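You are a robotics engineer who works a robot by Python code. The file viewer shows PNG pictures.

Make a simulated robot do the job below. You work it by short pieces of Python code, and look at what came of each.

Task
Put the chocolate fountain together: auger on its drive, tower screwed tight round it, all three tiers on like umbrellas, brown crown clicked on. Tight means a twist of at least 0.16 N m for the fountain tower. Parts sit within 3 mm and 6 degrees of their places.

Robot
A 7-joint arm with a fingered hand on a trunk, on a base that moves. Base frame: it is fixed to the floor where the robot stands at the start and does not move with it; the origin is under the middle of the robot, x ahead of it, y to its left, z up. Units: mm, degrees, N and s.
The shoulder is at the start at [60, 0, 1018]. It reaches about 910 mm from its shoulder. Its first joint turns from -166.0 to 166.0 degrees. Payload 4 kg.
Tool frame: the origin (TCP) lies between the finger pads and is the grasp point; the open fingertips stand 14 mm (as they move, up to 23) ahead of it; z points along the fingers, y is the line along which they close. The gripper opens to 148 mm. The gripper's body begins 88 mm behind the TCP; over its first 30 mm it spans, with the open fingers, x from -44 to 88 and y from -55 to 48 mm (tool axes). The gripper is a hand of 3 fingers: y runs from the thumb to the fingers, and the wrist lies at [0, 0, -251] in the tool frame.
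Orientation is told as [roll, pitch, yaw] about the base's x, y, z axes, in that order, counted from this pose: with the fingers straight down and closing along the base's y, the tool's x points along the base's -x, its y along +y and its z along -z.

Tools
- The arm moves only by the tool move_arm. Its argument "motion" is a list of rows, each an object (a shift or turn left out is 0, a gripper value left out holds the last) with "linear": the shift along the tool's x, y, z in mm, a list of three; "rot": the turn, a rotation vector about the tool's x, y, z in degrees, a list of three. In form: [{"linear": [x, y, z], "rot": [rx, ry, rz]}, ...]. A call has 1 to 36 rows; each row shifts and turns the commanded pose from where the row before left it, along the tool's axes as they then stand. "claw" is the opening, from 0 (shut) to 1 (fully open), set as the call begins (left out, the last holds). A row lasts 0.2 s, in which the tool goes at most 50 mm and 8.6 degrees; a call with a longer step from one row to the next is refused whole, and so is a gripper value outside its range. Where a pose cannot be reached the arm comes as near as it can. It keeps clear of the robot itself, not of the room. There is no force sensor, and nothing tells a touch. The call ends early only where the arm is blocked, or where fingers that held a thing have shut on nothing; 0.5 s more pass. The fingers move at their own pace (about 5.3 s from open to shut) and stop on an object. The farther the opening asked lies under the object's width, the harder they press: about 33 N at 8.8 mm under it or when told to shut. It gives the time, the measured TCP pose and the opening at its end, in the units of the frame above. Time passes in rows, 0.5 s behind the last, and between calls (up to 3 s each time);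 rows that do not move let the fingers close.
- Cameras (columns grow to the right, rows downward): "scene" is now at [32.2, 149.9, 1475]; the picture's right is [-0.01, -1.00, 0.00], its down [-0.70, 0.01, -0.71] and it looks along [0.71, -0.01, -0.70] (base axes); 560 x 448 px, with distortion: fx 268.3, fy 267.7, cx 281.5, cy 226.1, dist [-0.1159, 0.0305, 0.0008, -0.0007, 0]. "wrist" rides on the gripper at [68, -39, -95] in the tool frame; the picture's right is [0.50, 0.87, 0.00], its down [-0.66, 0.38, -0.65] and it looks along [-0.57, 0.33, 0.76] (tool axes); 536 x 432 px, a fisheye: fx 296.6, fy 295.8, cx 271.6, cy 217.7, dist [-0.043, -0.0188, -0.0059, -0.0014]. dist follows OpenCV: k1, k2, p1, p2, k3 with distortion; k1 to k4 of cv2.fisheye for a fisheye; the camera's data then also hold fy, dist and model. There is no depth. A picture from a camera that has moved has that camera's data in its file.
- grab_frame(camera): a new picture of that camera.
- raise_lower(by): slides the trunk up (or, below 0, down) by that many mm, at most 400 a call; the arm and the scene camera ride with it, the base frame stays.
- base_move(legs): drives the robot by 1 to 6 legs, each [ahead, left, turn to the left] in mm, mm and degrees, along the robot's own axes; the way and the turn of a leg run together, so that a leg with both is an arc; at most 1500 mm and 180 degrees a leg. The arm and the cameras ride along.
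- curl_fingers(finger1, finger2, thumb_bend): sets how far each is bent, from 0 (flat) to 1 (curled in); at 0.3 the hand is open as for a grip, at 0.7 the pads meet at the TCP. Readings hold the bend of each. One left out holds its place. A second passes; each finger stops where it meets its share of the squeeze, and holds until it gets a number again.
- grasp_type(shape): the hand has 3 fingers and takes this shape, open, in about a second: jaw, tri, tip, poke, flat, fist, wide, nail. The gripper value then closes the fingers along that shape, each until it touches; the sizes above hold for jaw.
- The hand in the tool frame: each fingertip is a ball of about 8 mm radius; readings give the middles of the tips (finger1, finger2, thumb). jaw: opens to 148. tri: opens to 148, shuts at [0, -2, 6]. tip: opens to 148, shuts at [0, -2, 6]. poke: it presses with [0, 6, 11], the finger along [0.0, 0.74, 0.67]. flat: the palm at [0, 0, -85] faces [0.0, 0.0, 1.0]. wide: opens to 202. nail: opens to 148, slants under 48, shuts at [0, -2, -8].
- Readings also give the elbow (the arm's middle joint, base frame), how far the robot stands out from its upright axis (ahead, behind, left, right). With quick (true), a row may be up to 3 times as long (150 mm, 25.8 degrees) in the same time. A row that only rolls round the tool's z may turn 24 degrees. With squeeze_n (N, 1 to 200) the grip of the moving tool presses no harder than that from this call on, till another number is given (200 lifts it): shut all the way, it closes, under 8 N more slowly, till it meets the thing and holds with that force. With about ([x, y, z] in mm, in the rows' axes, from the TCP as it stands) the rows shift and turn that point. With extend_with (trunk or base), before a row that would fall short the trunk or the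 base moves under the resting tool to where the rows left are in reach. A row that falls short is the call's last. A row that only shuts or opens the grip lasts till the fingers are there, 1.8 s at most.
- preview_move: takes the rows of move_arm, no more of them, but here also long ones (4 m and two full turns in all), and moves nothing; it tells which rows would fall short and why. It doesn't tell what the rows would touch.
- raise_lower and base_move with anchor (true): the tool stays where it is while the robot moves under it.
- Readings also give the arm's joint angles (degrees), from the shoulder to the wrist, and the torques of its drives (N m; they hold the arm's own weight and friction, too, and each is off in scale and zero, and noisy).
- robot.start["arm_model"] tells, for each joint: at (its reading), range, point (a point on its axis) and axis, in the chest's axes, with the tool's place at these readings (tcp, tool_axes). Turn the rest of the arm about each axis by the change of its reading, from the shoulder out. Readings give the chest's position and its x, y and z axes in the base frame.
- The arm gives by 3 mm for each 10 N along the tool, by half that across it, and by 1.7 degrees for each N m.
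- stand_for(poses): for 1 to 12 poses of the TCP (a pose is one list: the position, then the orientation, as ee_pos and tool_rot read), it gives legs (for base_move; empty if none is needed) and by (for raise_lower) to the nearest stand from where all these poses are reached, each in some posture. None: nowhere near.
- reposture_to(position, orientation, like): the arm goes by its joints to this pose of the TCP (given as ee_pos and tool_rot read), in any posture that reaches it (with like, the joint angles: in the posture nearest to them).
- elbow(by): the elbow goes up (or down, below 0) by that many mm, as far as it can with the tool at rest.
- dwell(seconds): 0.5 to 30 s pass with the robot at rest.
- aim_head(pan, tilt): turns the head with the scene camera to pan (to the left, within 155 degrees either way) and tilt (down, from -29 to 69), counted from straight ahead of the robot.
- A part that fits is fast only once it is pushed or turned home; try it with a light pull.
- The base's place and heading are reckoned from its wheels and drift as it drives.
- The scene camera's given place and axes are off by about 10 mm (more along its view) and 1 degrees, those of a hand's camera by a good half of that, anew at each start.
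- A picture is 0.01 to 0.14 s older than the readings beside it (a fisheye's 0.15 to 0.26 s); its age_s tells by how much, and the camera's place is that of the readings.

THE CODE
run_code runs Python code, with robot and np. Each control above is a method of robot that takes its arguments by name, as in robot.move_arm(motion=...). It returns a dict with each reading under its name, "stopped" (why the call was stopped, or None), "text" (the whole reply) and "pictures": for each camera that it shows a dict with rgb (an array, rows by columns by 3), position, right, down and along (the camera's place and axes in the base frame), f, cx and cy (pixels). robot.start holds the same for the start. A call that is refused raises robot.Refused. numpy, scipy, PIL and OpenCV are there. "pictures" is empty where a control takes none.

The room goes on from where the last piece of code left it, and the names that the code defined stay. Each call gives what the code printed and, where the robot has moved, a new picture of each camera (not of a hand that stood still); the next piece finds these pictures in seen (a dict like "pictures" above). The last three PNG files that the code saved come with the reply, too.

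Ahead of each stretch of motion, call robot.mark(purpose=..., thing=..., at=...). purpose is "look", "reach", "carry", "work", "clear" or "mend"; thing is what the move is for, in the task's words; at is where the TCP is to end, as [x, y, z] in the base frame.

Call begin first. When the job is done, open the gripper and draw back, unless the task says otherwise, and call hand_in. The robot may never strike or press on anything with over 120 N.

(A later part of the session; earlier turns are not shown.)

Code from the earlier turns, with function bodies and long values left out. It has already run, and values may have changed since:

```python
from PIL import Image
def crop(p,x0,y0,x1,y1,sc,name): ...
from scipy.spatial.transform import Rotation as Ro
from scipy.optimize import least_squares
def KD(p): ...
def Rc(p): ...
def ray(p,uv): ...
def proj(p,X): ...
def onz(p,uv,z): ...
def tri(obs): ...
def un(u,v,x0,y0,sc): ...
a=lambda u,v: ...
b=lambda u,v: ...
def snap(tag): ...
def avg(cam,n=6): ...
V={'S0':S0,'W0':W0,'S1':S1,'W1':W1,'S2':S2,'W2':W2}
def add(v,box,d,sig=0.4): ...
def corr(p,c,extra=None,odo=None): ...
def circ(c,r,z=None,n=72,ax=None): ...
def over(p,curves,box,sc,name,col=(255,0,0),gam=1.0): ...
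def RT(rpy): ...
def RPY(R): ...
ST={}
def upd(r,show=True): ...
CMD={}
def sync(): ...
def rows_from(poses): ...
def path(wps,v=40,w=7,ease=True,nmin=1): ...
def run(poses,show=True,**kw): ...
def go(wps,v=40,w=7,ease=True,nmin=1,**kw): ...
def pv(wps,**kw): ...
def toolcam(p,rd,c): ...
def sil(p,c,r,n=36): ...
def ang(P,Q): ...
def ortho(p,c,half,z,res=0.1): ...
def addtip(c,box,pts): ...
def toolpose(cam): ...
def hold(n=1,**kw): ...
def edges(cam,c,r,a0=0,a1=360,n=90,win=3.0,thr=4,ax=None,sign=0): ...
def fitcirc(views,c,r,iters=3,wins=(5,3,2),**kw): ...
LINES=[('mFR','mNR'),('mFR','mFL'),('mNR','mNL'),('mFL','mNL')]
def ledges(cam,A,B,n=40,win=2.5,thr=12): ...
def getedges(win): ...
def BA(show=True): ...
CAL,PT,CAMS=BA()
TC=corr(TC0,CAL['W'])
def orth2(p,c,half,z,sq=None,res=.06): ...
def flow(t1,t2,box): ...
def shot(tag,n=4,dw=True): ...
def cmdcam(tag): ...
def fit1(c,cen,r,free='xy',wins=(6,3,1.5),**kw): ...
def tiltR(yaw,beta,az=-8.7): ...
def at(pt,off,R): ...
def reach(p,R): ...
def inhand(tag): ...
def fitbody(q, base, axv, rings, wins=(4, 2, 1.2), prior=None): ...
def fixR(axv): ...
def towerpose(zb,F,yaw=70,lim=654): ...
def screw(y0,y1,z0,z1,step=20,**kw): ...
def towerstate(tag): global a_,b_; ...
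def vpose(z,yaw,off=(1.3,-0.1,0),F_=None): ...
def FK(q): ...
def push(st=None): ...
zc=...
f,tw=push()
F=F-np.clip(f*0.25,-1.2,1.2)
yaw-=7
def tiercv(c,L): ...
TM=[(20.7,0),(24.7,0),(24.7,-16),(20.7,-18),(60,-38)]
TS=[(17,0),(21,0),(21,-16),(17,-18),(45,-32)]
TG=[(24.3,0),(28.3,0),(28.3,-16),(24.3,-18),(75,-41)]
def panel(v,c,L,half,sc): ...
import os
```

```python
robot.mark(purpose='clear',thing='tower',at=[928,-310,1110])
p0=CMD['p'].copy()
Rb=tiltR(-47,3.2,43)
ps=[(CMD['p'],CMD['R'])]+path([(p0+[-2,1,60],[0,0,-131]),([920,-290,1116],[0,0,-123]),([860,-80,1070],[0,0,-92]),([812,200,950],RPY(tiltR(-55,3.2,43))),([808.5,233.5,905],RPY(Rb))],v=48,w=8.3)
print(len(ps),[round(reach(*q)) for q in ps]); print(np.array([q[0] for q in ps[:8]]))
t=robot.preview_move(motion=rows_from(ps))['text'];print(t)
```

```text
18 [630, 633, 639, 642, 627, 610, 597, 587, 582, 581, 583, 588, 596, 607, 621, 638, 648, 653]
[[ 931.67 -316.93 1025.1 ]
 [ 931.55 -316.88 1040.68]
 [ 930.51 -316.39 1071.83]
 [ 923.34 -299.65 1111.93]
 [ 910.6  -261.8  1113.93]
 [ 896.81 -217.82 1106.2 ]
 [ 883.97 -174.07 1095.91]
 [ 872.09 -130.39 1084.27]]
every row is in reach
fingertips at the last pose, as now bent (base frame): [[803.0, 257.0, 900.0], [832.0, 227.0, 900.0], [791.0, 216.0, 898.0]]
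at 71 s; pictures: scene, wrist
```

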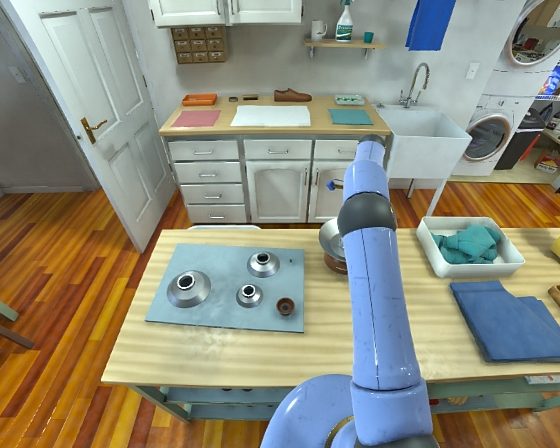

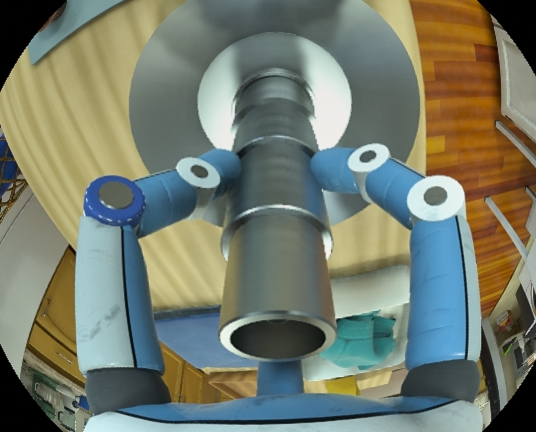

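```python
ps=[(CMD['p'],CMD['R'])]+path([(p0+[-2,1,72],[0,0,-130]),([920,-290,1122],[0,0,-122]),([860,-80,1070],[0,0,-92]),([812,200,950],RPY(tiltR(-55,3.2,43))),([808.5,233.5,905],RPY(Rb))],v=48,w=8.3)
run(ps[:1],claw=0.52,show=False)
robot.mark(purpose='reach',thing='big tier',at=[808.5,233.5,871])
run(ps[1:],show=False)
shot('35',6)
c=cmdcam('35')
for r_,dz,sg in[(24,0,1),(27.7,0,0),(75,-41,0)]:
    print(fit1(c,[808.5,233.5,869+dz],r_,'xyr',sign=sg,wins=(5,2.5,1.5)))
over(c,tiercv([808.5,233.5,869],[(24,0),(27.7,0),(27.7,-12),(75,-41)]),(140,20,410,270),4,'a.png')
```

```text
t 77.0 stop None p [809.3, 231.8, 905.4] rot [3.4, -0.2, -47.0] w 76.2 
  tips [[39.7, 22.5, 5.9], [-39.7, 23.5, 5.6], [-0.3, -46.8, 6.2]] 
  q [-47.9, 74.0, -17.5, 33.8, 17.7, 70.3, -5.1] tau [-0.04, -14.69, -1.0, -6.52, 0.01, -0.05, 0.06] chest [260.2, -221.6, 1154.8]
(array([811.23, 233.49, 869.  ,  24.38]), 0.09, 90)
(array([808.55, 233.43, 869.  ,  26.98]), 0.18, 43)
(array([810.7 , 233.75, 828.  ,  76.05]), 0.08, 65)
at 77 s; pictures: scene, wrist, a.png
```

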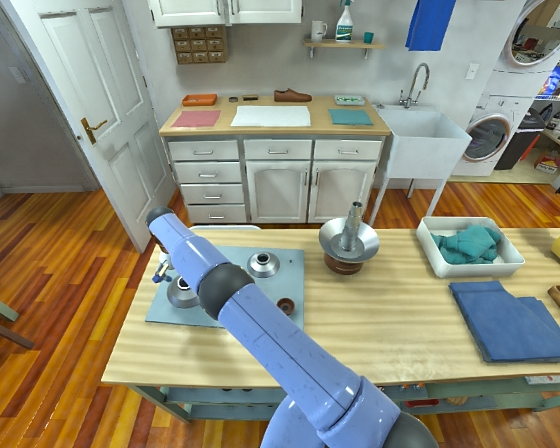

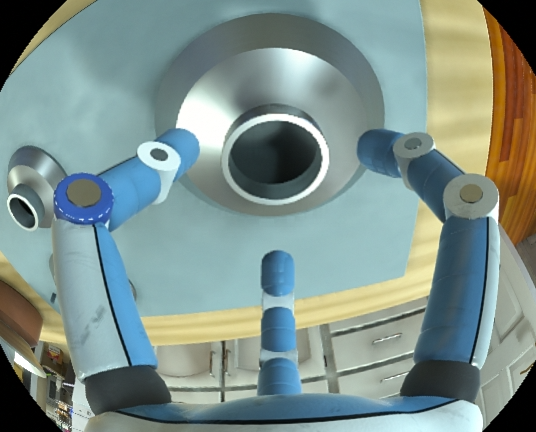

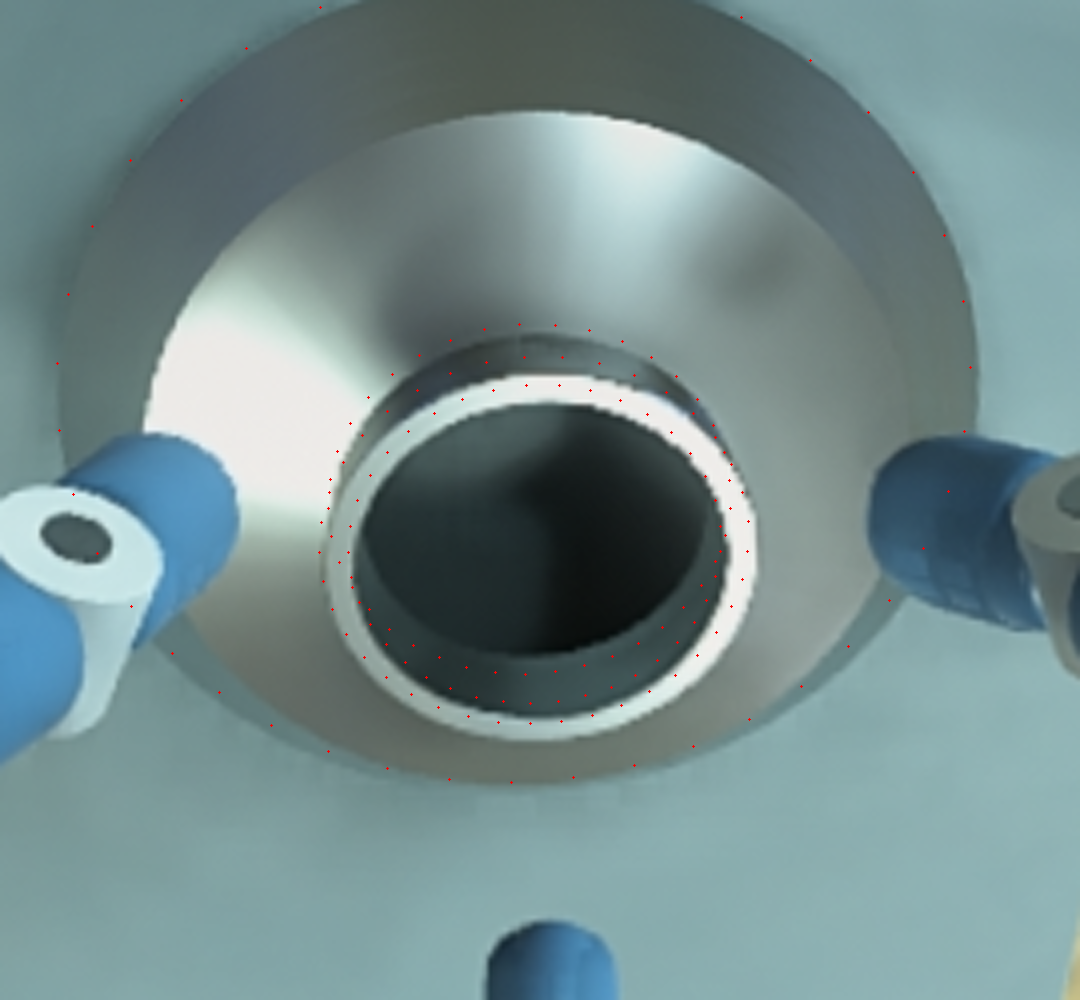

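```python
def matcam(tag):
    c0=cmdcam(tag); x=np.zeros(6); Z=np.zeros(6)
    for w_ in(5,2.5,1.5):
        c=corr(c0,Z,x); E={L:ledges(c,PT[L[0]],PT[L[1]],n=60,win=w_) for L in LINES}
        def f(x):
            c=corr(c0,Z,x);o=c['position'];r=[x/[2,2,1.5,.15,.15,.2]]
            for L,e in E.items():
                if len(e)>1: n=np.cross(PT[L[0]]-o,PT[L[1]]-o); r.append(ray(c,e)@n/np.linalg.norm(n)*290/1.)
            return np.concatenate(r)
        x=least_squares(f,x,loss='cauchy').x
    print('mat adj',x,[len(e) for e in E.values()]); CAMS['W'+tag]=corr(c0,Z,x); return x
x=matcam('35')
print(fitcirc(['W35','W6','W7','W9'],[809,233,870],24.2,wins=(3,2,1.5),sign=1)[:2])
print(fitcirc(['W35','W6','W7','W9'],[809,233,828.5],75.3,wins=(3,2,1.5))[:2])
print(fitcirc(['W35','W6','W7','W9'],[809,233,846],56,wins=(5,3,2,1.5),sign=-1)[:2])
print(fitcirc(['W35','W6','W7','W9'],[809,233,858],27.8,wins=(2.5,2,1.5),sign=1)[:2])
c=cmdcam('35')
print(fit1(c,[810.3,233.6,870.5],27.9,'xyr',sign=-1,wins=(2.5,1.5)),fit1(c,[810.3,233.6,858],27.9,'z',a0=120,a1=210,sign=1,wins=(2.5,1.5)),fit1(c,[810.3,233.6,852],24.1,'z',a0=-60,a1=30,sign=1,wins=(2.5,1.5)))
```

```text
mat adj [-1.36 -1.78 -2.1   0.02  0.01 -0.01] [6, 9, 8, 4]
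(array([807.94, 232.68, 870.89,  23.4 ]), np.float64(0.5254895359836453))
(array([807.82, 232.41, 829.61,  74.59]), np.float64(0.4602912948377522))
(array([807.78, 232.32, 848.47,  55.64]), np.float64(0.23422511699312665))
(array([808.1 , 232.7 , 858.28,  27.73]), np.float64(0.45453778684676394))
Traceback (most recent call last):
  File "code38", line 17, in fit1
    sol=least_squares(f,x[idx],loss='cauchy',f_scale=.3); x[idx]=sol.x
  File "code38", line 16, in f
    z=x.copy();z[idx]=y; return np.linalg.norm(onz(c,E,z[2])[:,:2]-z[:2],axis=1)-z[3]
                                               ~~~^^^^^^^^^^
  File "code2", line 29, in onz
    d=ray(p,uv); o=np.array(p['position'])
  File "code2", line 12, in ray
    n=n.reshape(-1,2); d=np.c_[n,np.ones(len(n))]@Rc(p)
      ^^^^^^^^^
AttributeError: 'NoneType' object has no attribute 'reshape'
at 77 s; pictures: none, as the robot has not moved
```

```python
go([at([809.6,233.9,867.6],[0.8,0,5.4],Rb)],v=15,claw=0.45,show=False)
print(ST['ee_pos'],ST['joint torques'])
hold(2,claw=0,squeeze_n=15,show=False)
shot('36',6)
c=cmdcam('36')
print(fit1(c,[809.6,233.9,871.8],23.9,'xyr',sign=1,wins=(5,2.5,1.5)),fit1(c,[809.6,233.9,831],75,'xyr',wins=(5,2.5,1.5)))
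crop(V['W36'],140,60,410,300,4,'a.png')
```

```text
[811.0, 231.8, 874.0] [0.55, -13.69, -0.65, -6.21, 0.05, -0.02, 0.14]
t 80.7 stop None p [809.5, 231.3, 874.1] rot [3.0, -0.2, -47.1] w 48.9 
  tips [[31.0, 18.1, 4.8], [-29.9, 16.8, 4.7], [0.7, -26.2, 4.9]] 
  q [-47.3, 78.1, -17.0, 30.9, 17.6, 69.3, -4.8] tau [-0.09, -13.3, -0.68, -5.91, 0.06, -0.14, 0.1] chest [260.1, -221.7, 1154.8]
(array([811.73, 234.78, 871.8 ,  23.63]), 0.24, 30) (array([810.12, 235.15, 831.  ,  73.25]), 0.32, 26)
at 81 s; pictures: scene, wrist, a.png
```

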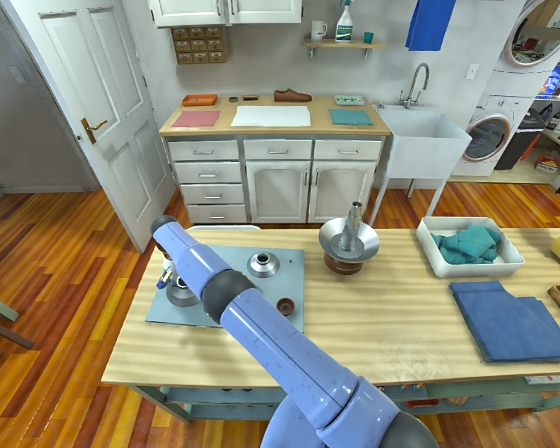

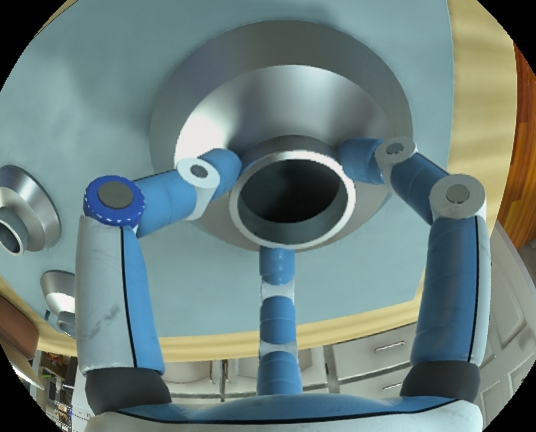

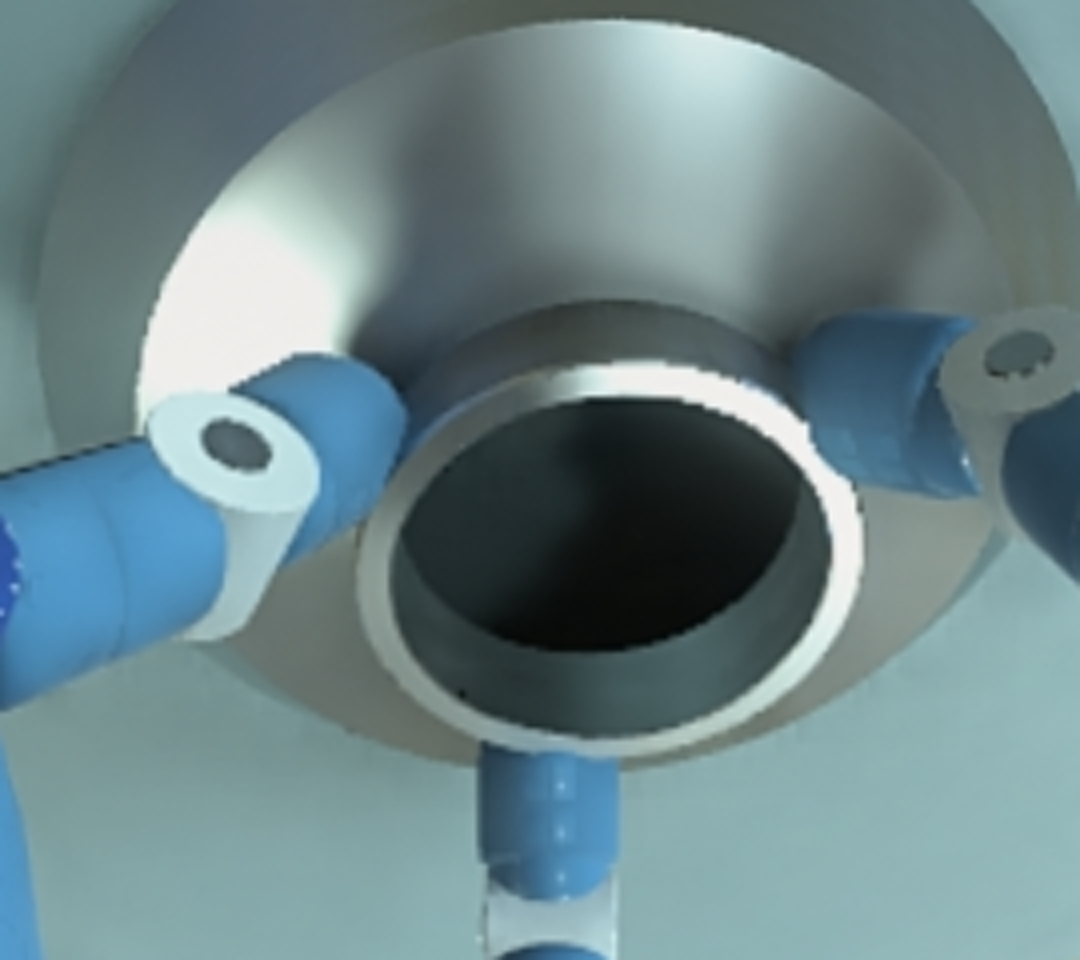

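```python
RG=[(23.9,0,0,360,1),(27.8,0,0,360,0),(55.7,-21.5,-120,60,0),(74.8,-40.5,-110,50,0)]
def tierfit(tag,b0,a0,RR,wins=(8,5,3,2,1.2)):
    q=dict(TC,rgb=V['W'+tag]['rgb']); b,a=fitbody(q,b0,a0[:2],RR,wins=wins); pp,R=toolpose(cmdcam(tag))
    print(tag,'in hand',b,np.degrees(a[:2]),'world',pp+R@b,'tilt',np.degrees((R@a)[:2])); return b,a,q
b_,a_,q=tierfit('36',[0.8,6.2,1],[0,-.055],RG)
robot.mark(purpose='carry',thing='big tier',at=[925,-314,1005])
go([(CMD['p']+[-2,-4,30],RPY(CMD['R']))],v=25,show=False)
shot('37',6)
b_,a_,q=tierfit('37',b_,a_,RG)
over(q,[circ(b_+a_*h,r,n=60,ax=a_) for r,h,*_ in RG],(140,10,430,300),3,'a.png')
```

```text
res [(-0.05, 0.16), (-0.15, 0.17), (0.21, 0.21), (-0.1, 0.1)]
36 in hand [0.19 6.98 2.03] [-0.25  2.93] world [814.97 238.08 871.36] tilt [-0.15 -0.36]
t 82.1 stop None p [808.3, 229.4, 901.5] rot [3.2, 0.0, -47.2] w 48.8 
  tips [[31.0, 18.1, 4.8], [-29.9, 16.1, 5.1], [0.7, -26.2, 4.9]] 
  q [-47.8, 73.7, -17.0, 34.9, 17.2, 69.6, -5.2] tau [-0.04, -14.9, -1.1, -7.61, 0.0, -0.04, 0.07] chest [260.3, -221.5, 1154.8]
  res [(0.04, 0.2), (-0.22, 0.22), (0.26, 0.26), (-0.09, 0.1)]
37 in hand [-0.06  6.74  2.02] [-0.2  2.5] world [812.96 233.74 901.36] tilt [-0.49 -0.62]
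at 82 s; pictures: scene, wrist, a.png
```

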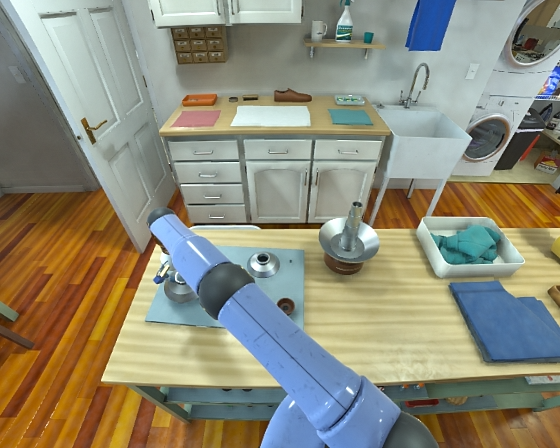

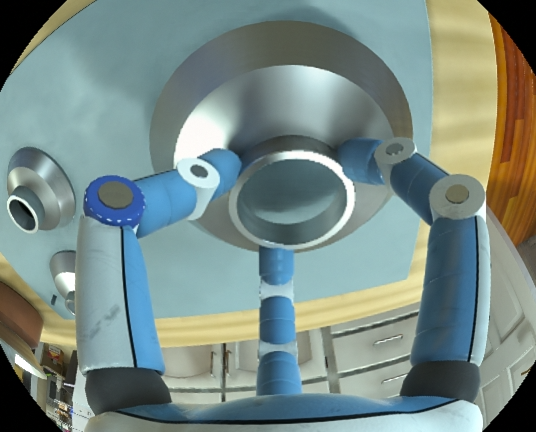

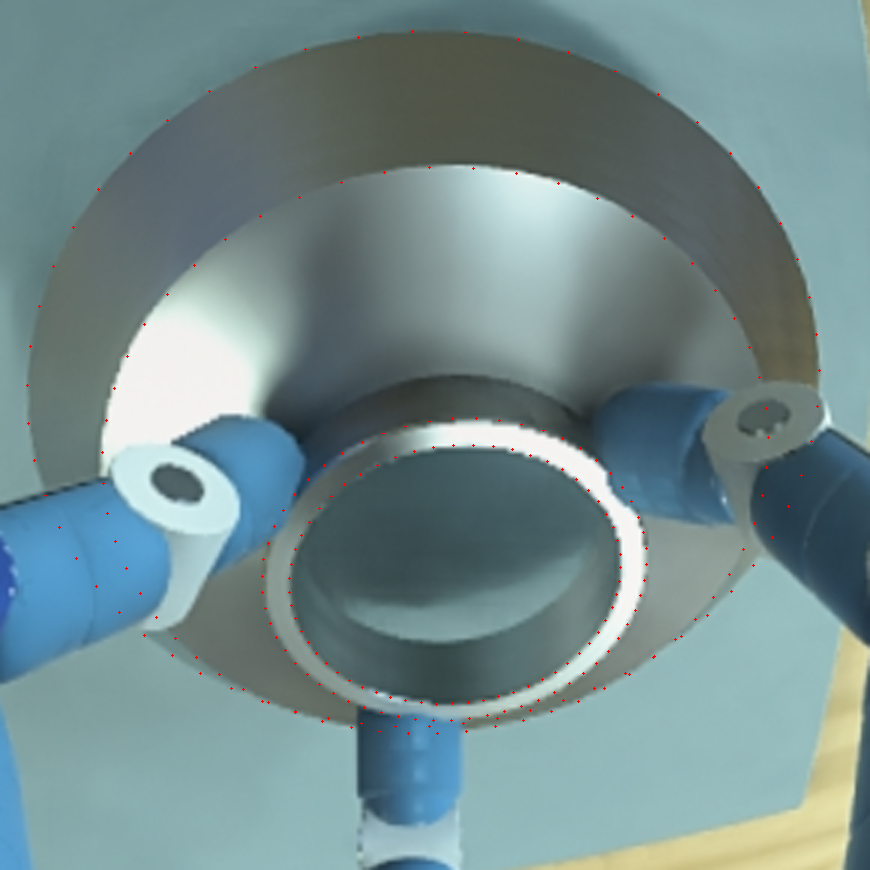

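```python
def partpose(pt,yaw,b=None,a=None,beta=0):
    b=b_ if b is None else b; a=a_ if a is None else a
    R=Ro.from_euler('y',0.12,degrees=True).as_matrix()@tiltR(yaw,beta)@fixR(a); return np.array(pt,float)-R@b,R
def W(pr): return (pr[0],RPY(pr[1]))
F=np.array([931.5,-315.5])
ps=path([W(partpose([835,110,1015],-58)),W(partpose([895,-170,1138],-86)),W(partpose([*F,1138],-98))],v=40)
ps+=[partpose([*F,z],-98) for z in(1129,1120,1114)]
print([round(reach(*q)) for q in ps])
run(ps,show=False); shot('38',6)
b_,a_,q=tierfit('38',b_,a_,RG,(4,2,1.2))
c=cmdcam('38')
over(c,[circ([*F,1087.3],r,n=50) for r in(13,15.9)],(200,110,380,270),5,'a.png')
```

```text
[645, 637, 626, 616, 607, 600, 594, 592, 591, 593, 596, 601, 606, 611, 620, 631, 640, 645, 642, 639, 637]
t 87.2 stop None p [925.2, -315.1, 1115.8] rot [2.6, -0.1, -97.9] w 48.9 
  tips [[31.0, 18.1, 4.8], [-28.2, 17.9, 4.6], [-0.2, -26.8, 5.6]] 
  q [-3.5, 50.5, -31.1, 46.1, 23.9, 85.3, -10.4] tau [-0.17, -13.19, -2.13, -7.22, 0.01, -0.04, 0.05] chest [260.4, -221.8, 1154.9]
  res [(-0.16, 0.3), (-0.07, 0.13), (0.17, 0.18), (-0.09, 0.09)]
38 in hand [0.38 7.15 2.17] [0.13 2.68] world [ 931.98 -315.11 1113.88] tilt [0.22 0.3 ]
at 87 s; pictures: scene, wrist, a.png
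```

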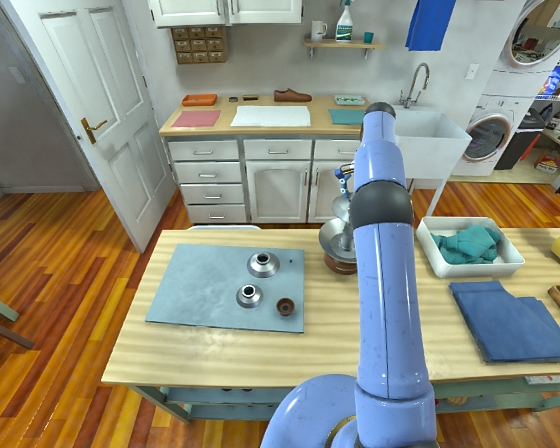

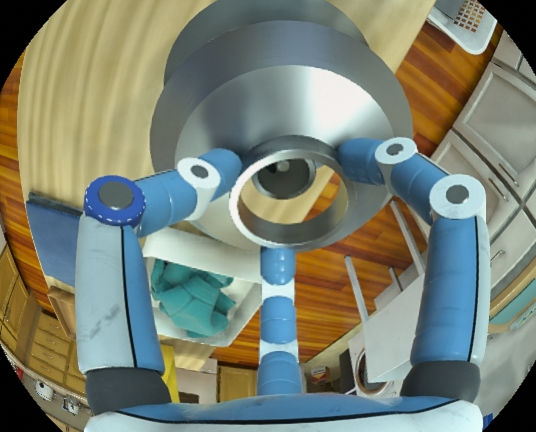

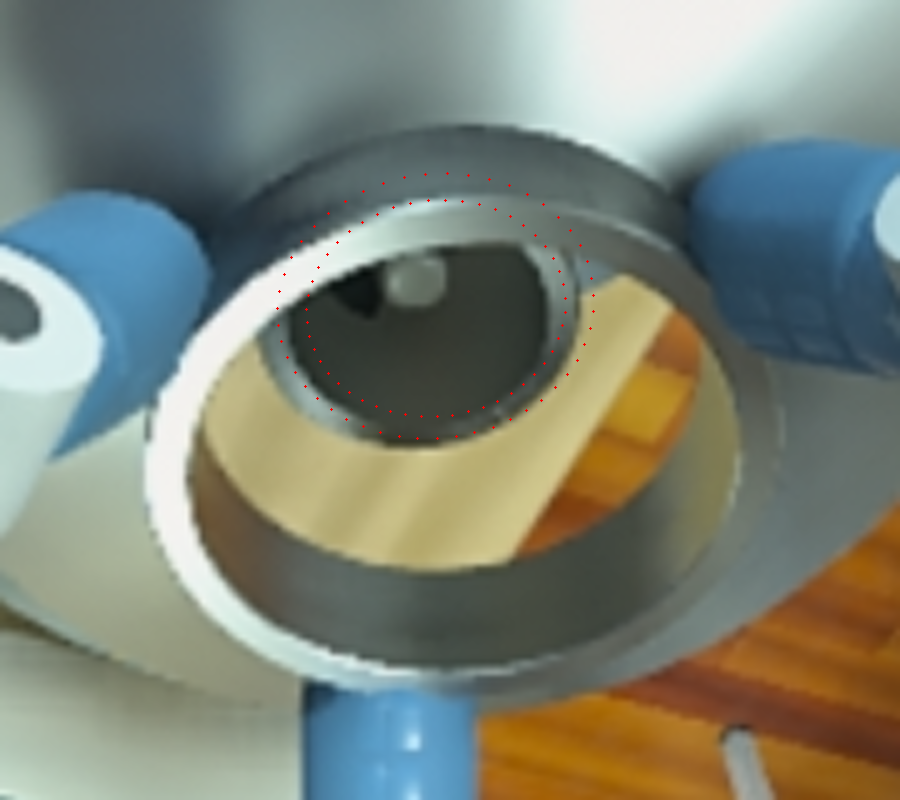

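```python
x,e,n=fit1(c,[*F,1087.3],15.9,'xy',a0=215,a1=380,wins=(5,3,1.5),sign=1);print(x,e,n)
F=x[:2]
run([partpose([*F,z],-98) for z in(1106,1092,1074,1055,1040,1033)],show=False); shot('39',6)
b_,a_,q=tierfit('39',b_,a_,RG,(3,2,1.2))
c=cmdcam('39')
print(fit1(c,[*F,1087.3],13,'xyz',sign=1),fit1(c,[*F,1052.3],19.6,'xy',a0=40,a1=190,wins=(3,1.5)),fit1(c,[*F,934.5],105.6,'xy',wins=(3,1.5)))
over(c,[circ([*F,z],r,n=50) for r,z in((13,1087.3),(15.9,1087.3),(19.6,1052.3),(105.6,934.5))],(130,0,430,350),3,'a.png')
```

```text
[ 931.6  -314.73 1087.3    15.9 ] 0.2 50
t 89.4 stop None p [925.7, -317.0, 1034.4] rot [2.6, -0.1, -97.9] w 48.3 
  tips [[31.0, 18.1, 4.8], [-28.2, 17.9, 4.6], [-0.2, -26.8, 5.6]] 
  q [-5.9, 52.8, -31.6, 57.4, 26.0, 73.3, -13.3] tau [-0.11, -13.15, -2.7, -7.21, 0.0, -0.03, 0.05] chest [260.3, -222.3, 1153.4]
  res [(-0.08, 0.13), (-0.13, 0.16), (0.15, 0.16), (-0.08, 0.08)]
39 in hand [0.58 6.96 1.47] [0.56 2.07] world [ 931.41 -314.49 1033.71] tilt [-0.55  0.51]
(array([ 926.67, -308.89, 1091.68,   13.  ]), 0.13, 61) (array([ 930.53, -315.46, 1052.3 ,   19.6 ]), 0.16, 50) (array([ 930.22, -316.08,  934.5 ,  105.6 ]), 0.3, 41)
at 89 s; pictures: scene, wrist, a.png
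```

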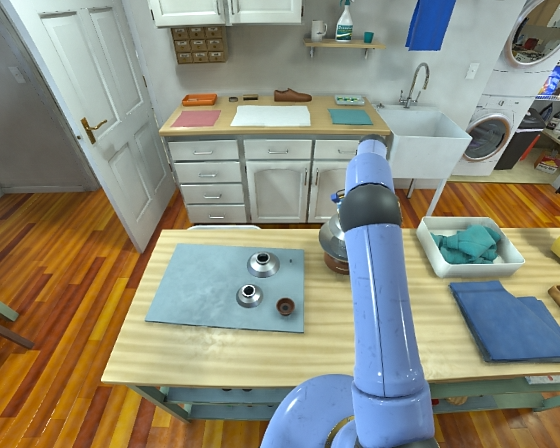

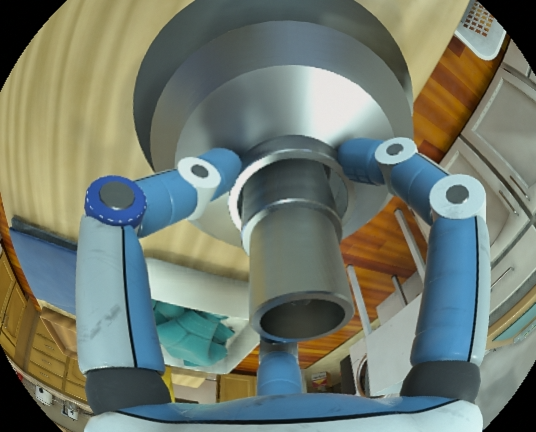

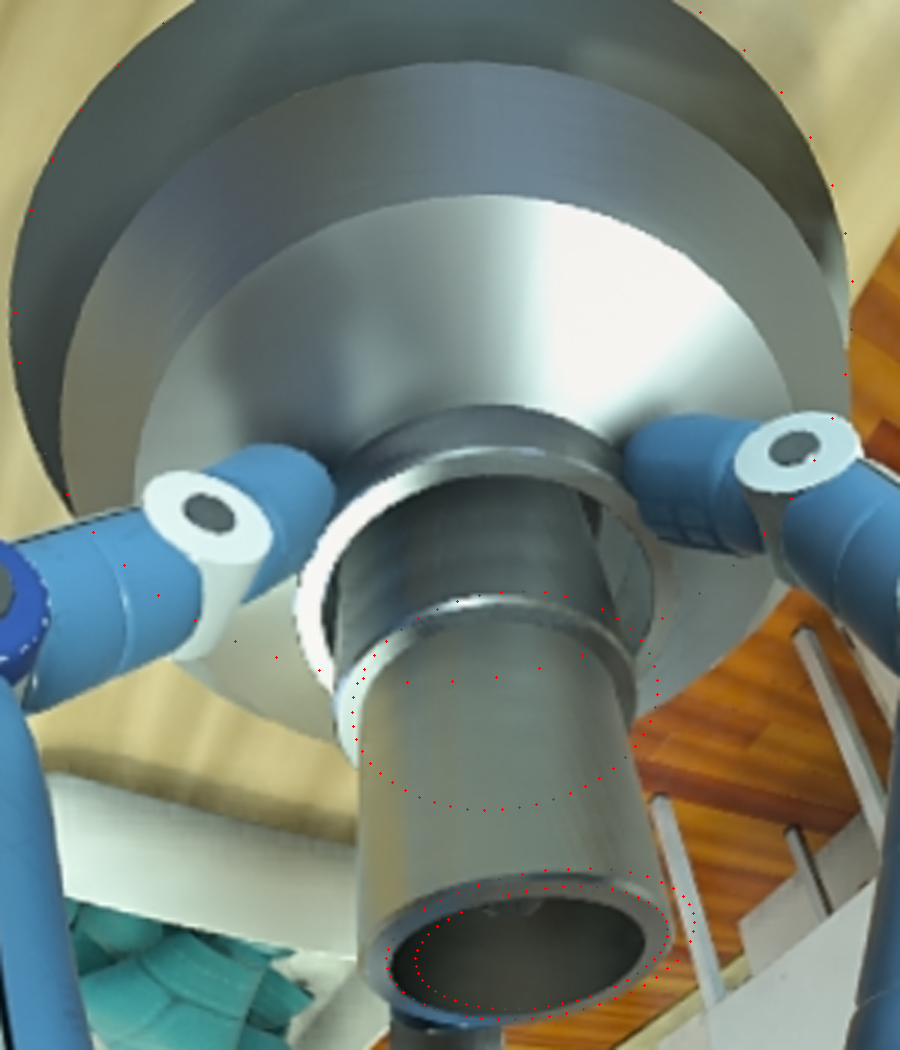

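```python
def towerfit(tag,F0,rings=((13,0,0,360,1),(15.9,0,0,360,0),(19.6,-35,-130,70,0)),z0=1087.3,wins=(6,3,2,1.2)):
    c=cmdcam(tag); x=np.r_[F0,z0]; az=np.degrees(np.arctan2(*(c['position'][:2]-F0)[::-1]))
    for w_ in wins:
        E=[edges(c,x+[0,0,h],r,a0+30+az,a1+30+az,n=60,win=w_,sign=sg) for r,h,a0,a1,sg in rings]
        g=lambda x:[np.linalg.norm(onz(c,e,x[2]+rg[1])[:,:2]-x[:2],axis=1)-rg[0] for e,rg in zip(E,rings) if len(e)>1]
        x=least_squares(lambda x:np.concatenate(g(x)+[[(x[2]-z0)*.3]]),x,loss='cauchy',f_scale=.3).x
    print('tower top',x,[(round(float(np.median(o)),2),round(float(np.median(abs(o))),2),len(o)) for o in g(x)]); return x,c
x,c=towerfit('39',np.array([929.7,-316.0]))
pp,R=toolpose(c); print('sleeve bottom',pp+R@(b_-18*a_),'tower top in tool',R.T@(x-pp))
over(c,[circ(x+[0,0,z],r,n=50) for r,z in((13,0),(15.9,0),(19.6,-35))]+[circ(pp+R@(b_+a_*h),r,n=60,ax=R@a_) for r,h,*_ in RG],(200,110,380,350),4,'a.png')
```

```text
tower top [ 929.95 -317.09 1087.37] [(0.23, 0.23, 59), (0.05, 0.1, 54), (-0.11, 0.13, 49)]
sleeve bottom [ 931.58 -314.65 1015.71] tower top in tool [ -2.07   8.38 -52.19]
at 89 s; pictures: a.png
```

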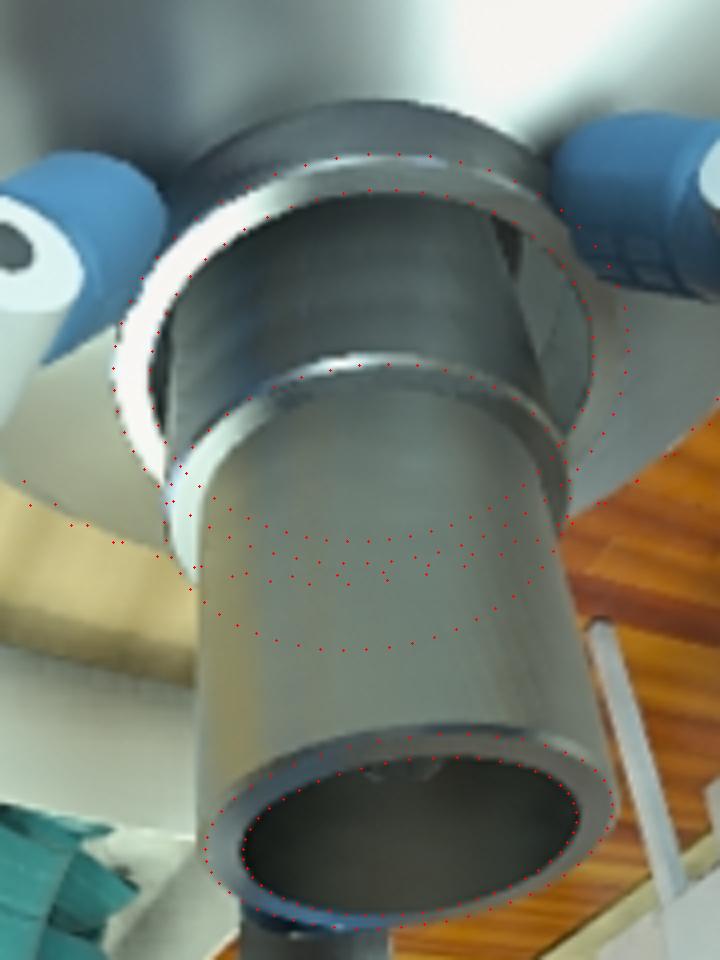

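```python
p0=CMD['p']+[-1.5,-2.0,0]
run([(p0+[0,0,-z],CMD['R']) for z in(1.5,4,6.5,9)],show=False); shot('40',6)
b_,a_,q=tierfit('40',b_,a_,RG,(3,2,1.2))
x,c=towerfit('40',np.array([930,-317.0]))
pp,R=toolpose(c); print('sleeve bottom',pp+R@(b_-18*a_),'tower top in tool',R.T@(x-pp),push())
```

```text
t 90.9 stop None p [922.9, -317.4, 1026.4] rot [2.6, -0.1, -97.9] w 48.3 
  tips [[31.0, 18.1, 4.8], [-28.2, 17.9, 4.6], [-0.2, -26.8, 5.6]] 
  q [-5.9, 52.9, -31.4, 58.7, 26.1, 71.8, -13.8] tau [0.03, -13.09, -2.7, -6.9, 0.02, -0.04, 0.04] chest [260.3, -222.3, 1153.4]
  res [(-0.03, 0.13), (-0.18, 0.19), (0.16, 0.16), (-0.06, 0.1)]
40 in hand [0.58 6.97 1.48] [0.58 2.09] world [ 929.92 -316.49 1024.7 ] tilt [-0.52  0.53]
tower top [ 930.16 -317.19 1087.01] [(0.21, 0.21, 57), (0.01, 0.1, 55), (-0.1, 0.13, 48)]
sleeve bottom [ 930.08 -316.66 1006.7 ] tower top in tool [  0.06  10.22 -60.75] (array([0.26, 0.23]), np.float64(-0.019245238901957843))
at 91 s; pictures: scene, wrist
```

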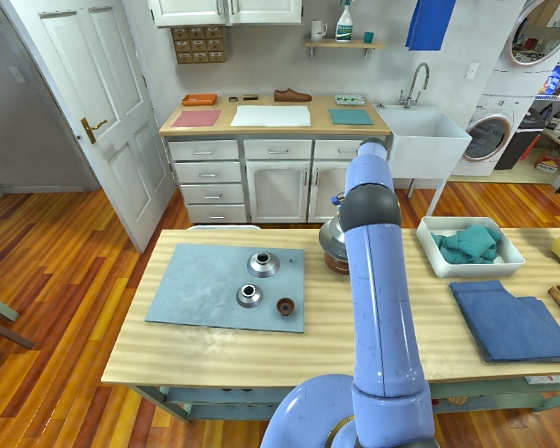

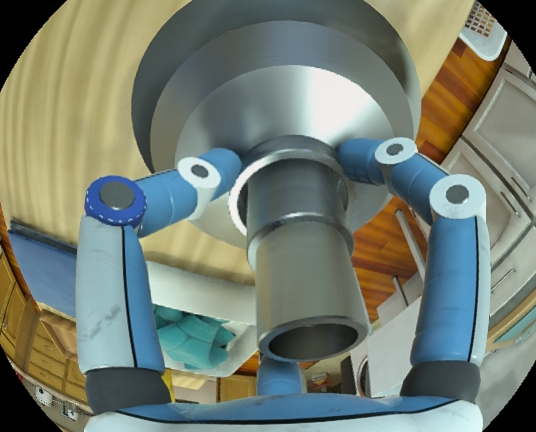

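```python
p0=CMD['p']+[0,-0.3,0]
run([(p0+[0,0,-z],CMD['R']) for z in(5,12,18,21)],show=False); shot('41',6)
b_,a_,q=tierfit('41',b_,a_,RG,(3,2,1.2)); print(push())
crop(V['W41'],170,100,420,432,3,'a.png')
```

```text
t 92.6 stop None p [923.2, -318.5, 1004.0] rot [2.6, -0.1, -97.9] w 48.2 
  tips [[31.0, 18.1, 4.8], [-28.2, 17.9, 4.6], [-0.2, -26.8, 5.6]] 
  q [-6.0, 53.9, -30.7, 60.7, 26.4, 69.0, -14.3] tau [-0.08, -13.32, -2.89, -7.05, 0.01, -0.02, 0.06] chest [260.3, -222.3, 1153.4]
  res [(-0.08, 0.13), (-0.17, 0.17), (0.17, 0.17), (-0.06, 0.07)]
41 in hand [0.57 7.03 1.84] [0.49 2.1 ] world [ 930.   -316.81 1003.35] tilt [-0.52  0.43]
(array([0.17, 0.2 ]), np.float64(0.0014793268467691947))
at 93 s; pictures: scene, wrist, a.png
```

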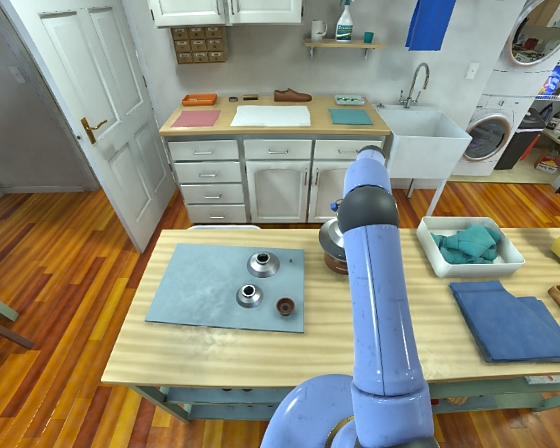

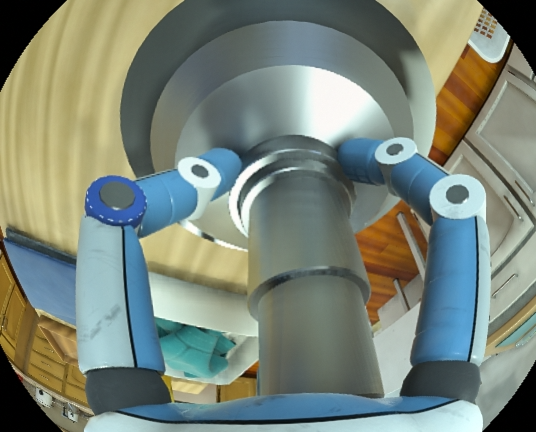

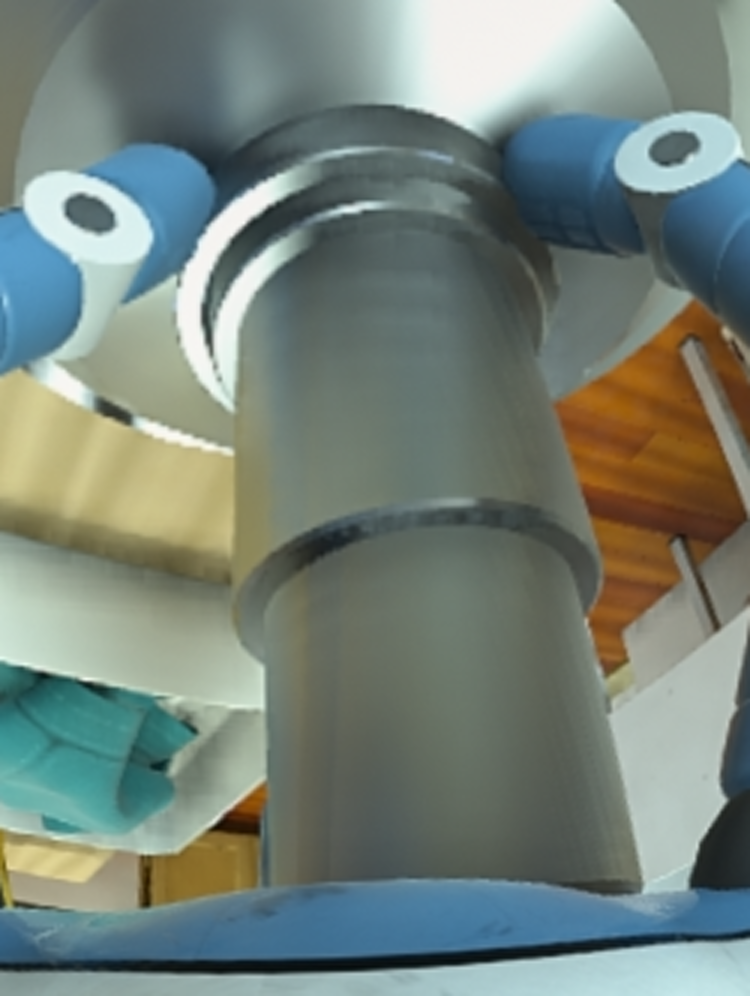

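```python
robot.mark(purpose='clear',thing='big tier',at=[920,-295,1120])
hold(1,claw=0.46,show=False); shot('42',6)
b_,a_,q=tierfit('42',b_-17.5*a_,a_,RG[2:],(6,3,2,1.2))
over(q,[circ(b_+a_*h,r,n=60,ax=a_) for r,h,*_ in RG],(110,0,450,300),3,'a.png')
```

```text
t 94.5 stop None p [923.1, -318.5, 1004.5] rot [2.6, -0.1, -97.9] w 68.5 
  tips [[37.4, 20.4, 6.8], [-35.6, 21.4, 6.8], [0.1, -42.4, 6.5]] 
  q [-6.0, 53.9, -30.7, 60.7, 26.4, 69.0, -14.3] tau [-0.2, -12.72, -2.72, -6.59, 0.04, 0.0, 0.07] chest [260.2, -222.3, 1153.4]
  res [(0.01, 0.07), (-0.0, 0.06)]
42 in hand [ 2.1   6.62 24.38] [0.99 2.32] world [ 930.85 -315.33  980.81] tilt [-0.24  0.9 ]
at 95 s; pictures: scene, wrist, a.png
```

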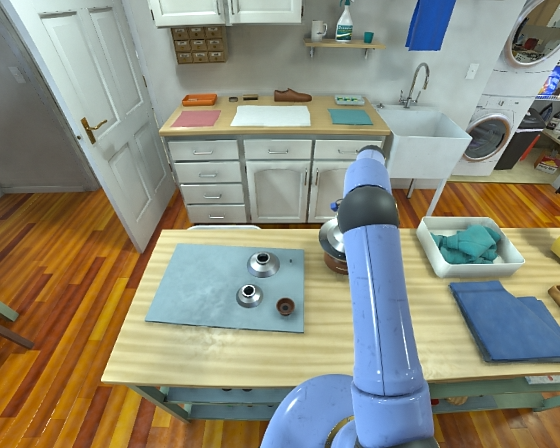

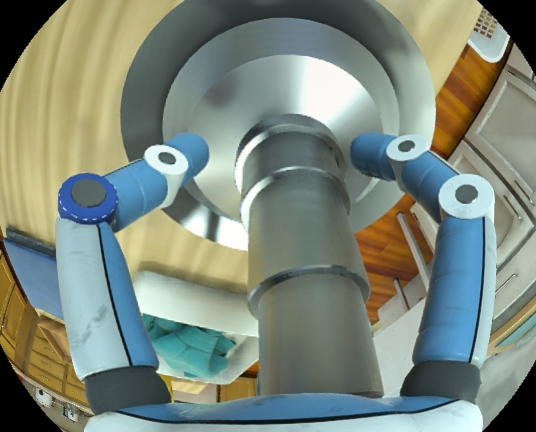

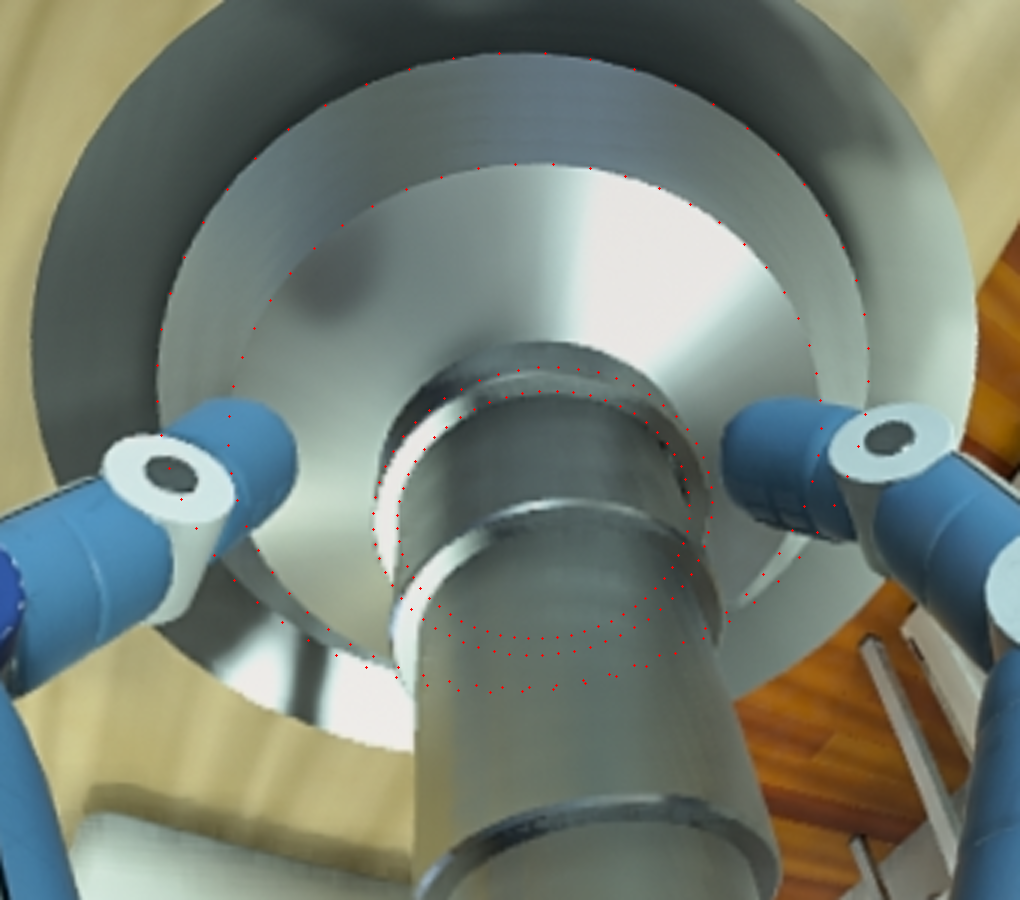

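```python
p0=CMD['p'].copy(); r0=RPY(CMD['R'])
ps=path([([927,-316,1060],r0),([927,-314,1098],[1.5,0,-96]),([922,-290,1122],[1,0,-93]),([915,-200,1090],[0,0,-85]),([910,-45,960],[0,0,-72]),([909.7,-15.7,902],[0,0,-70])],v=48)
print(np.array([q[0] for q in ps[:9]]),max(reach(*q) for q in ps))
run(ps[:4],show=False)
robot.mark(purpose='reach',thing='middle tier',at=[909.7,-15.7,868])
run(ps[4:],show=False); shot('43',6)
c=cmdcam('43'); x=matcam('43')
print(fit1(c,[909.7,-15.7,867.5],20.2,'xyz',sign=1),fit1(c,[909.7,-15.7,867.5],20.2,'xyr',sign=1),fit1(c,[909.7,-15.7,830.5],60,'xyr'))
print(fitcirc(['W43','W4','W5','W14'],[908.4,-16.7,866],20.2,wins=(3,2,1.5),sign=1)[:2])
print(fitcirc(['W43','W4','W5','W14','W21'],[908.4,-16.7,829],60,wins=(3,2,1.5))[:2])
print(fitcirc(['W43','W4','W5','W14','W21'],[908.4,-16.7,846],45.5,wins=(4,3,2,1.5),sign=-1)[:2])
over(c,tiercv([909.7,-15.7,867.5],[(20.2,0),(24,0),(24,-12),(60,-37)]),(140,20,410,270),4,'a.png')
```

```text
[[ 924.56 -316.37 1019.77]
 [ 926.81 -316.13 1049.71]
 [ 927.   -314.36 1094.7 ]
 [ 921.32 -284.52 1121.73]
 [ 917.43 -241.56 1109.34]
 [ 915.04 -200.78 1090.39]
 [ 913.36 -161.65 1068.19]
 [ 912.02 -124.99 1042.1 ]
 [ 910.98  -90.98 1012.61]] 637.8906568218024
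t 98.6 stop None p [910.8, -13.9, 899.4] rot [-0.1, 0.1, -70.1] w 68.5 
  tips [[37.4, 20.4, 6.8], [-35.6, 21.4, 6.8], [0.1, -42.4, 6.5]] 
  q [-28.6, 66.3, -21.8, 52.1, 22.2, 64.9, -10.1] tau [-0.17, -14.13, -1.84, -6.26, 0.02, 0.02, 0.04] chest [260.3, -223.0, 1154.5]
mat adj [0. 0. 0. 0. 0. 0.] [0, 0, 0, 0]
(array([909.26, -14.89, 867.  ,  20.2 ]), 0.23, 23) (array([909.18, -14.47, 867.5 ,  19.85]), 0.18, 21) (array([910.89, -20.47, 830.5 ,  60.93]), 0.13, 71)
(array([908.85, -15.98, 865.1 ,  19.82]), np.float64(0.22875080441182405))
(array([909.47, -17.89, 828.79,  60.38]), np.float64(0.5202535320126529))
(array([909.  , -15.44, 843.33,  45.75]), np.float64(0.408454943432524))
at 99 s; pictures: scene, wrist, a.png
```

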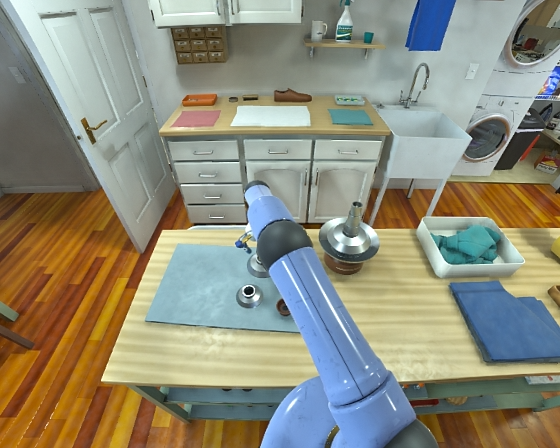

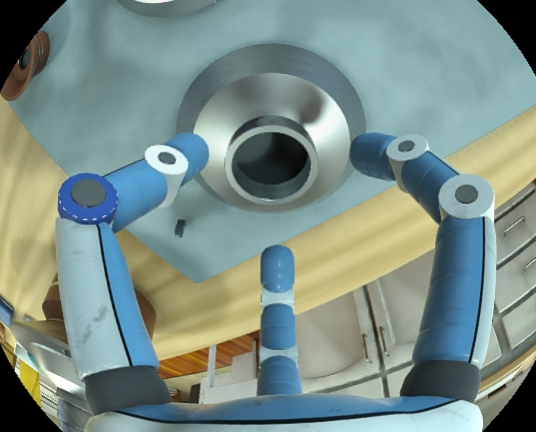

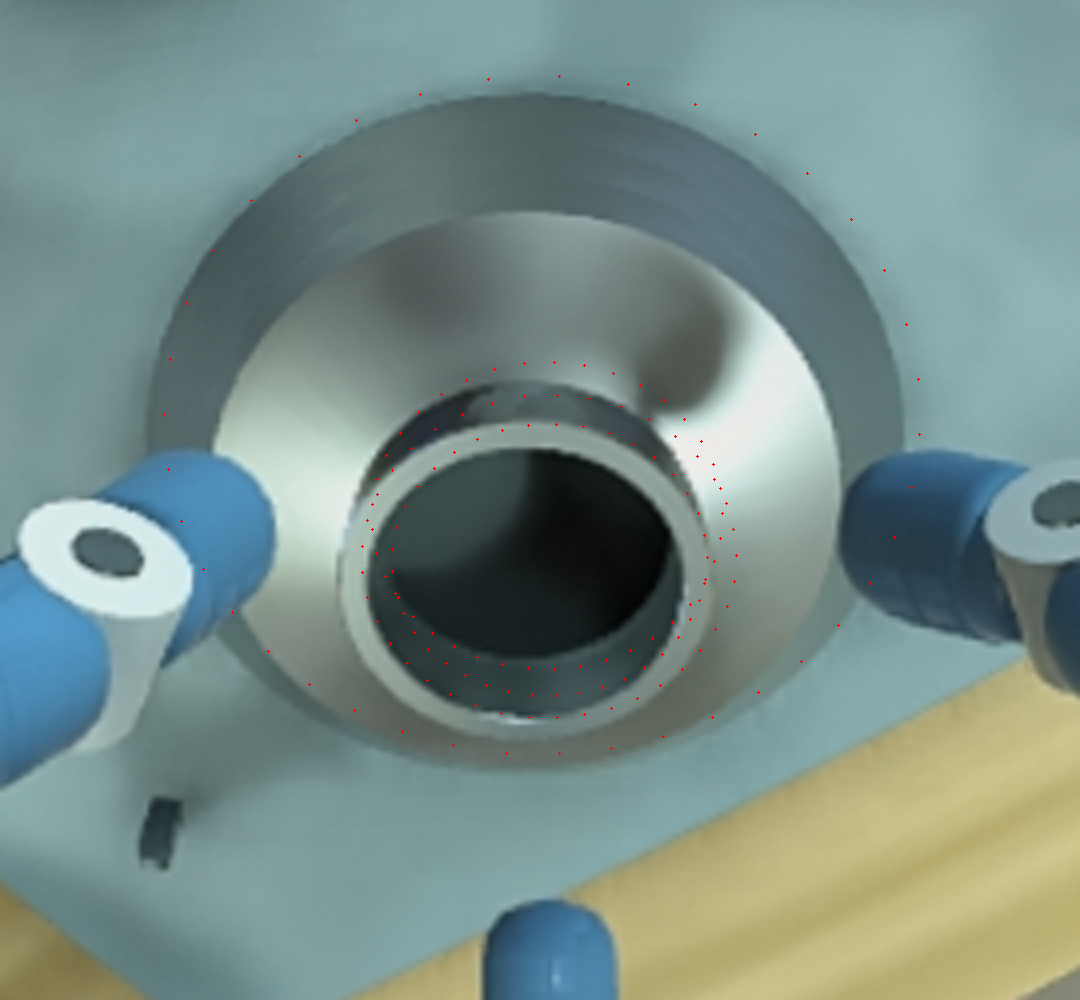

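```python
A1=fitcirc(['W4','W5','W14','W6'],[908.4,-16.7,866],20.2,wins=(3,2,1.5),sign=1)[0]
A2=fitcirc(['W4','W5','W14','W21','W6','W9'],[908.4,-16.7,829],60,wins=(3,2,1.5))[0]
print(A1,A2)
for z in(866,868,870,872):
    print(z,fit1(c,[911,-20.5,z],20.3,'xyr',sign=1,wins=(8,4,1.5))[0],fit1(c,[911,-20.5,z],24.3,'xyr',sign=-1,wins=(4,1.5))[0],fit1(c,[911,-20.5,z-37],60.5,'xyr')[0],fit1(c,[911,-20.5,z-20],45.7,'xyr',sign=-1)[0])
c35=cmdcam('35'); print('big',fit1(c35,[809.6,233.9,871.5],24,'xyr',sign=1)[0],fit1(c35,[809.6,233.9,871.5],27.9,'xyr',sign=-1,wins=(3,1.5))[0])
```

```text
[908.71 -16.12 865.24  19.85] [908.13 -13.29 824.15  61.58]
866 [911.05 -20.9  866.    20.74] [911.24 -20.96 866.    24.4 ] [911.43 -20.91 829.    61.47] [910.95 -20.6  846.    46.45]
868 [910.13 -20.14 868.    20.43] [910.32 -20.2  868.    24.04] [910.7  -20.32 831.    60.74] [910.16 -19.95 848.    45.85]
870 [909.21 -19.39 870.    20.12] [909.4  -19.45 870.    23.67] [909.99 -19.73 833.    60.03] [909.36 -19.29 850.    45.24]
872 [908.3  -18.63 872.    19.81] [908.49 -18.68 872.    23.3 ] [909.26 -19.14 835.    59.3 ] [908.57 -18.64 852.    44.64]
big [809.72 233.77 871.5   23.91] [809.85 233.97 871.5   27.53]
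at 99 s; pictures: none, as the robot has not moved
```

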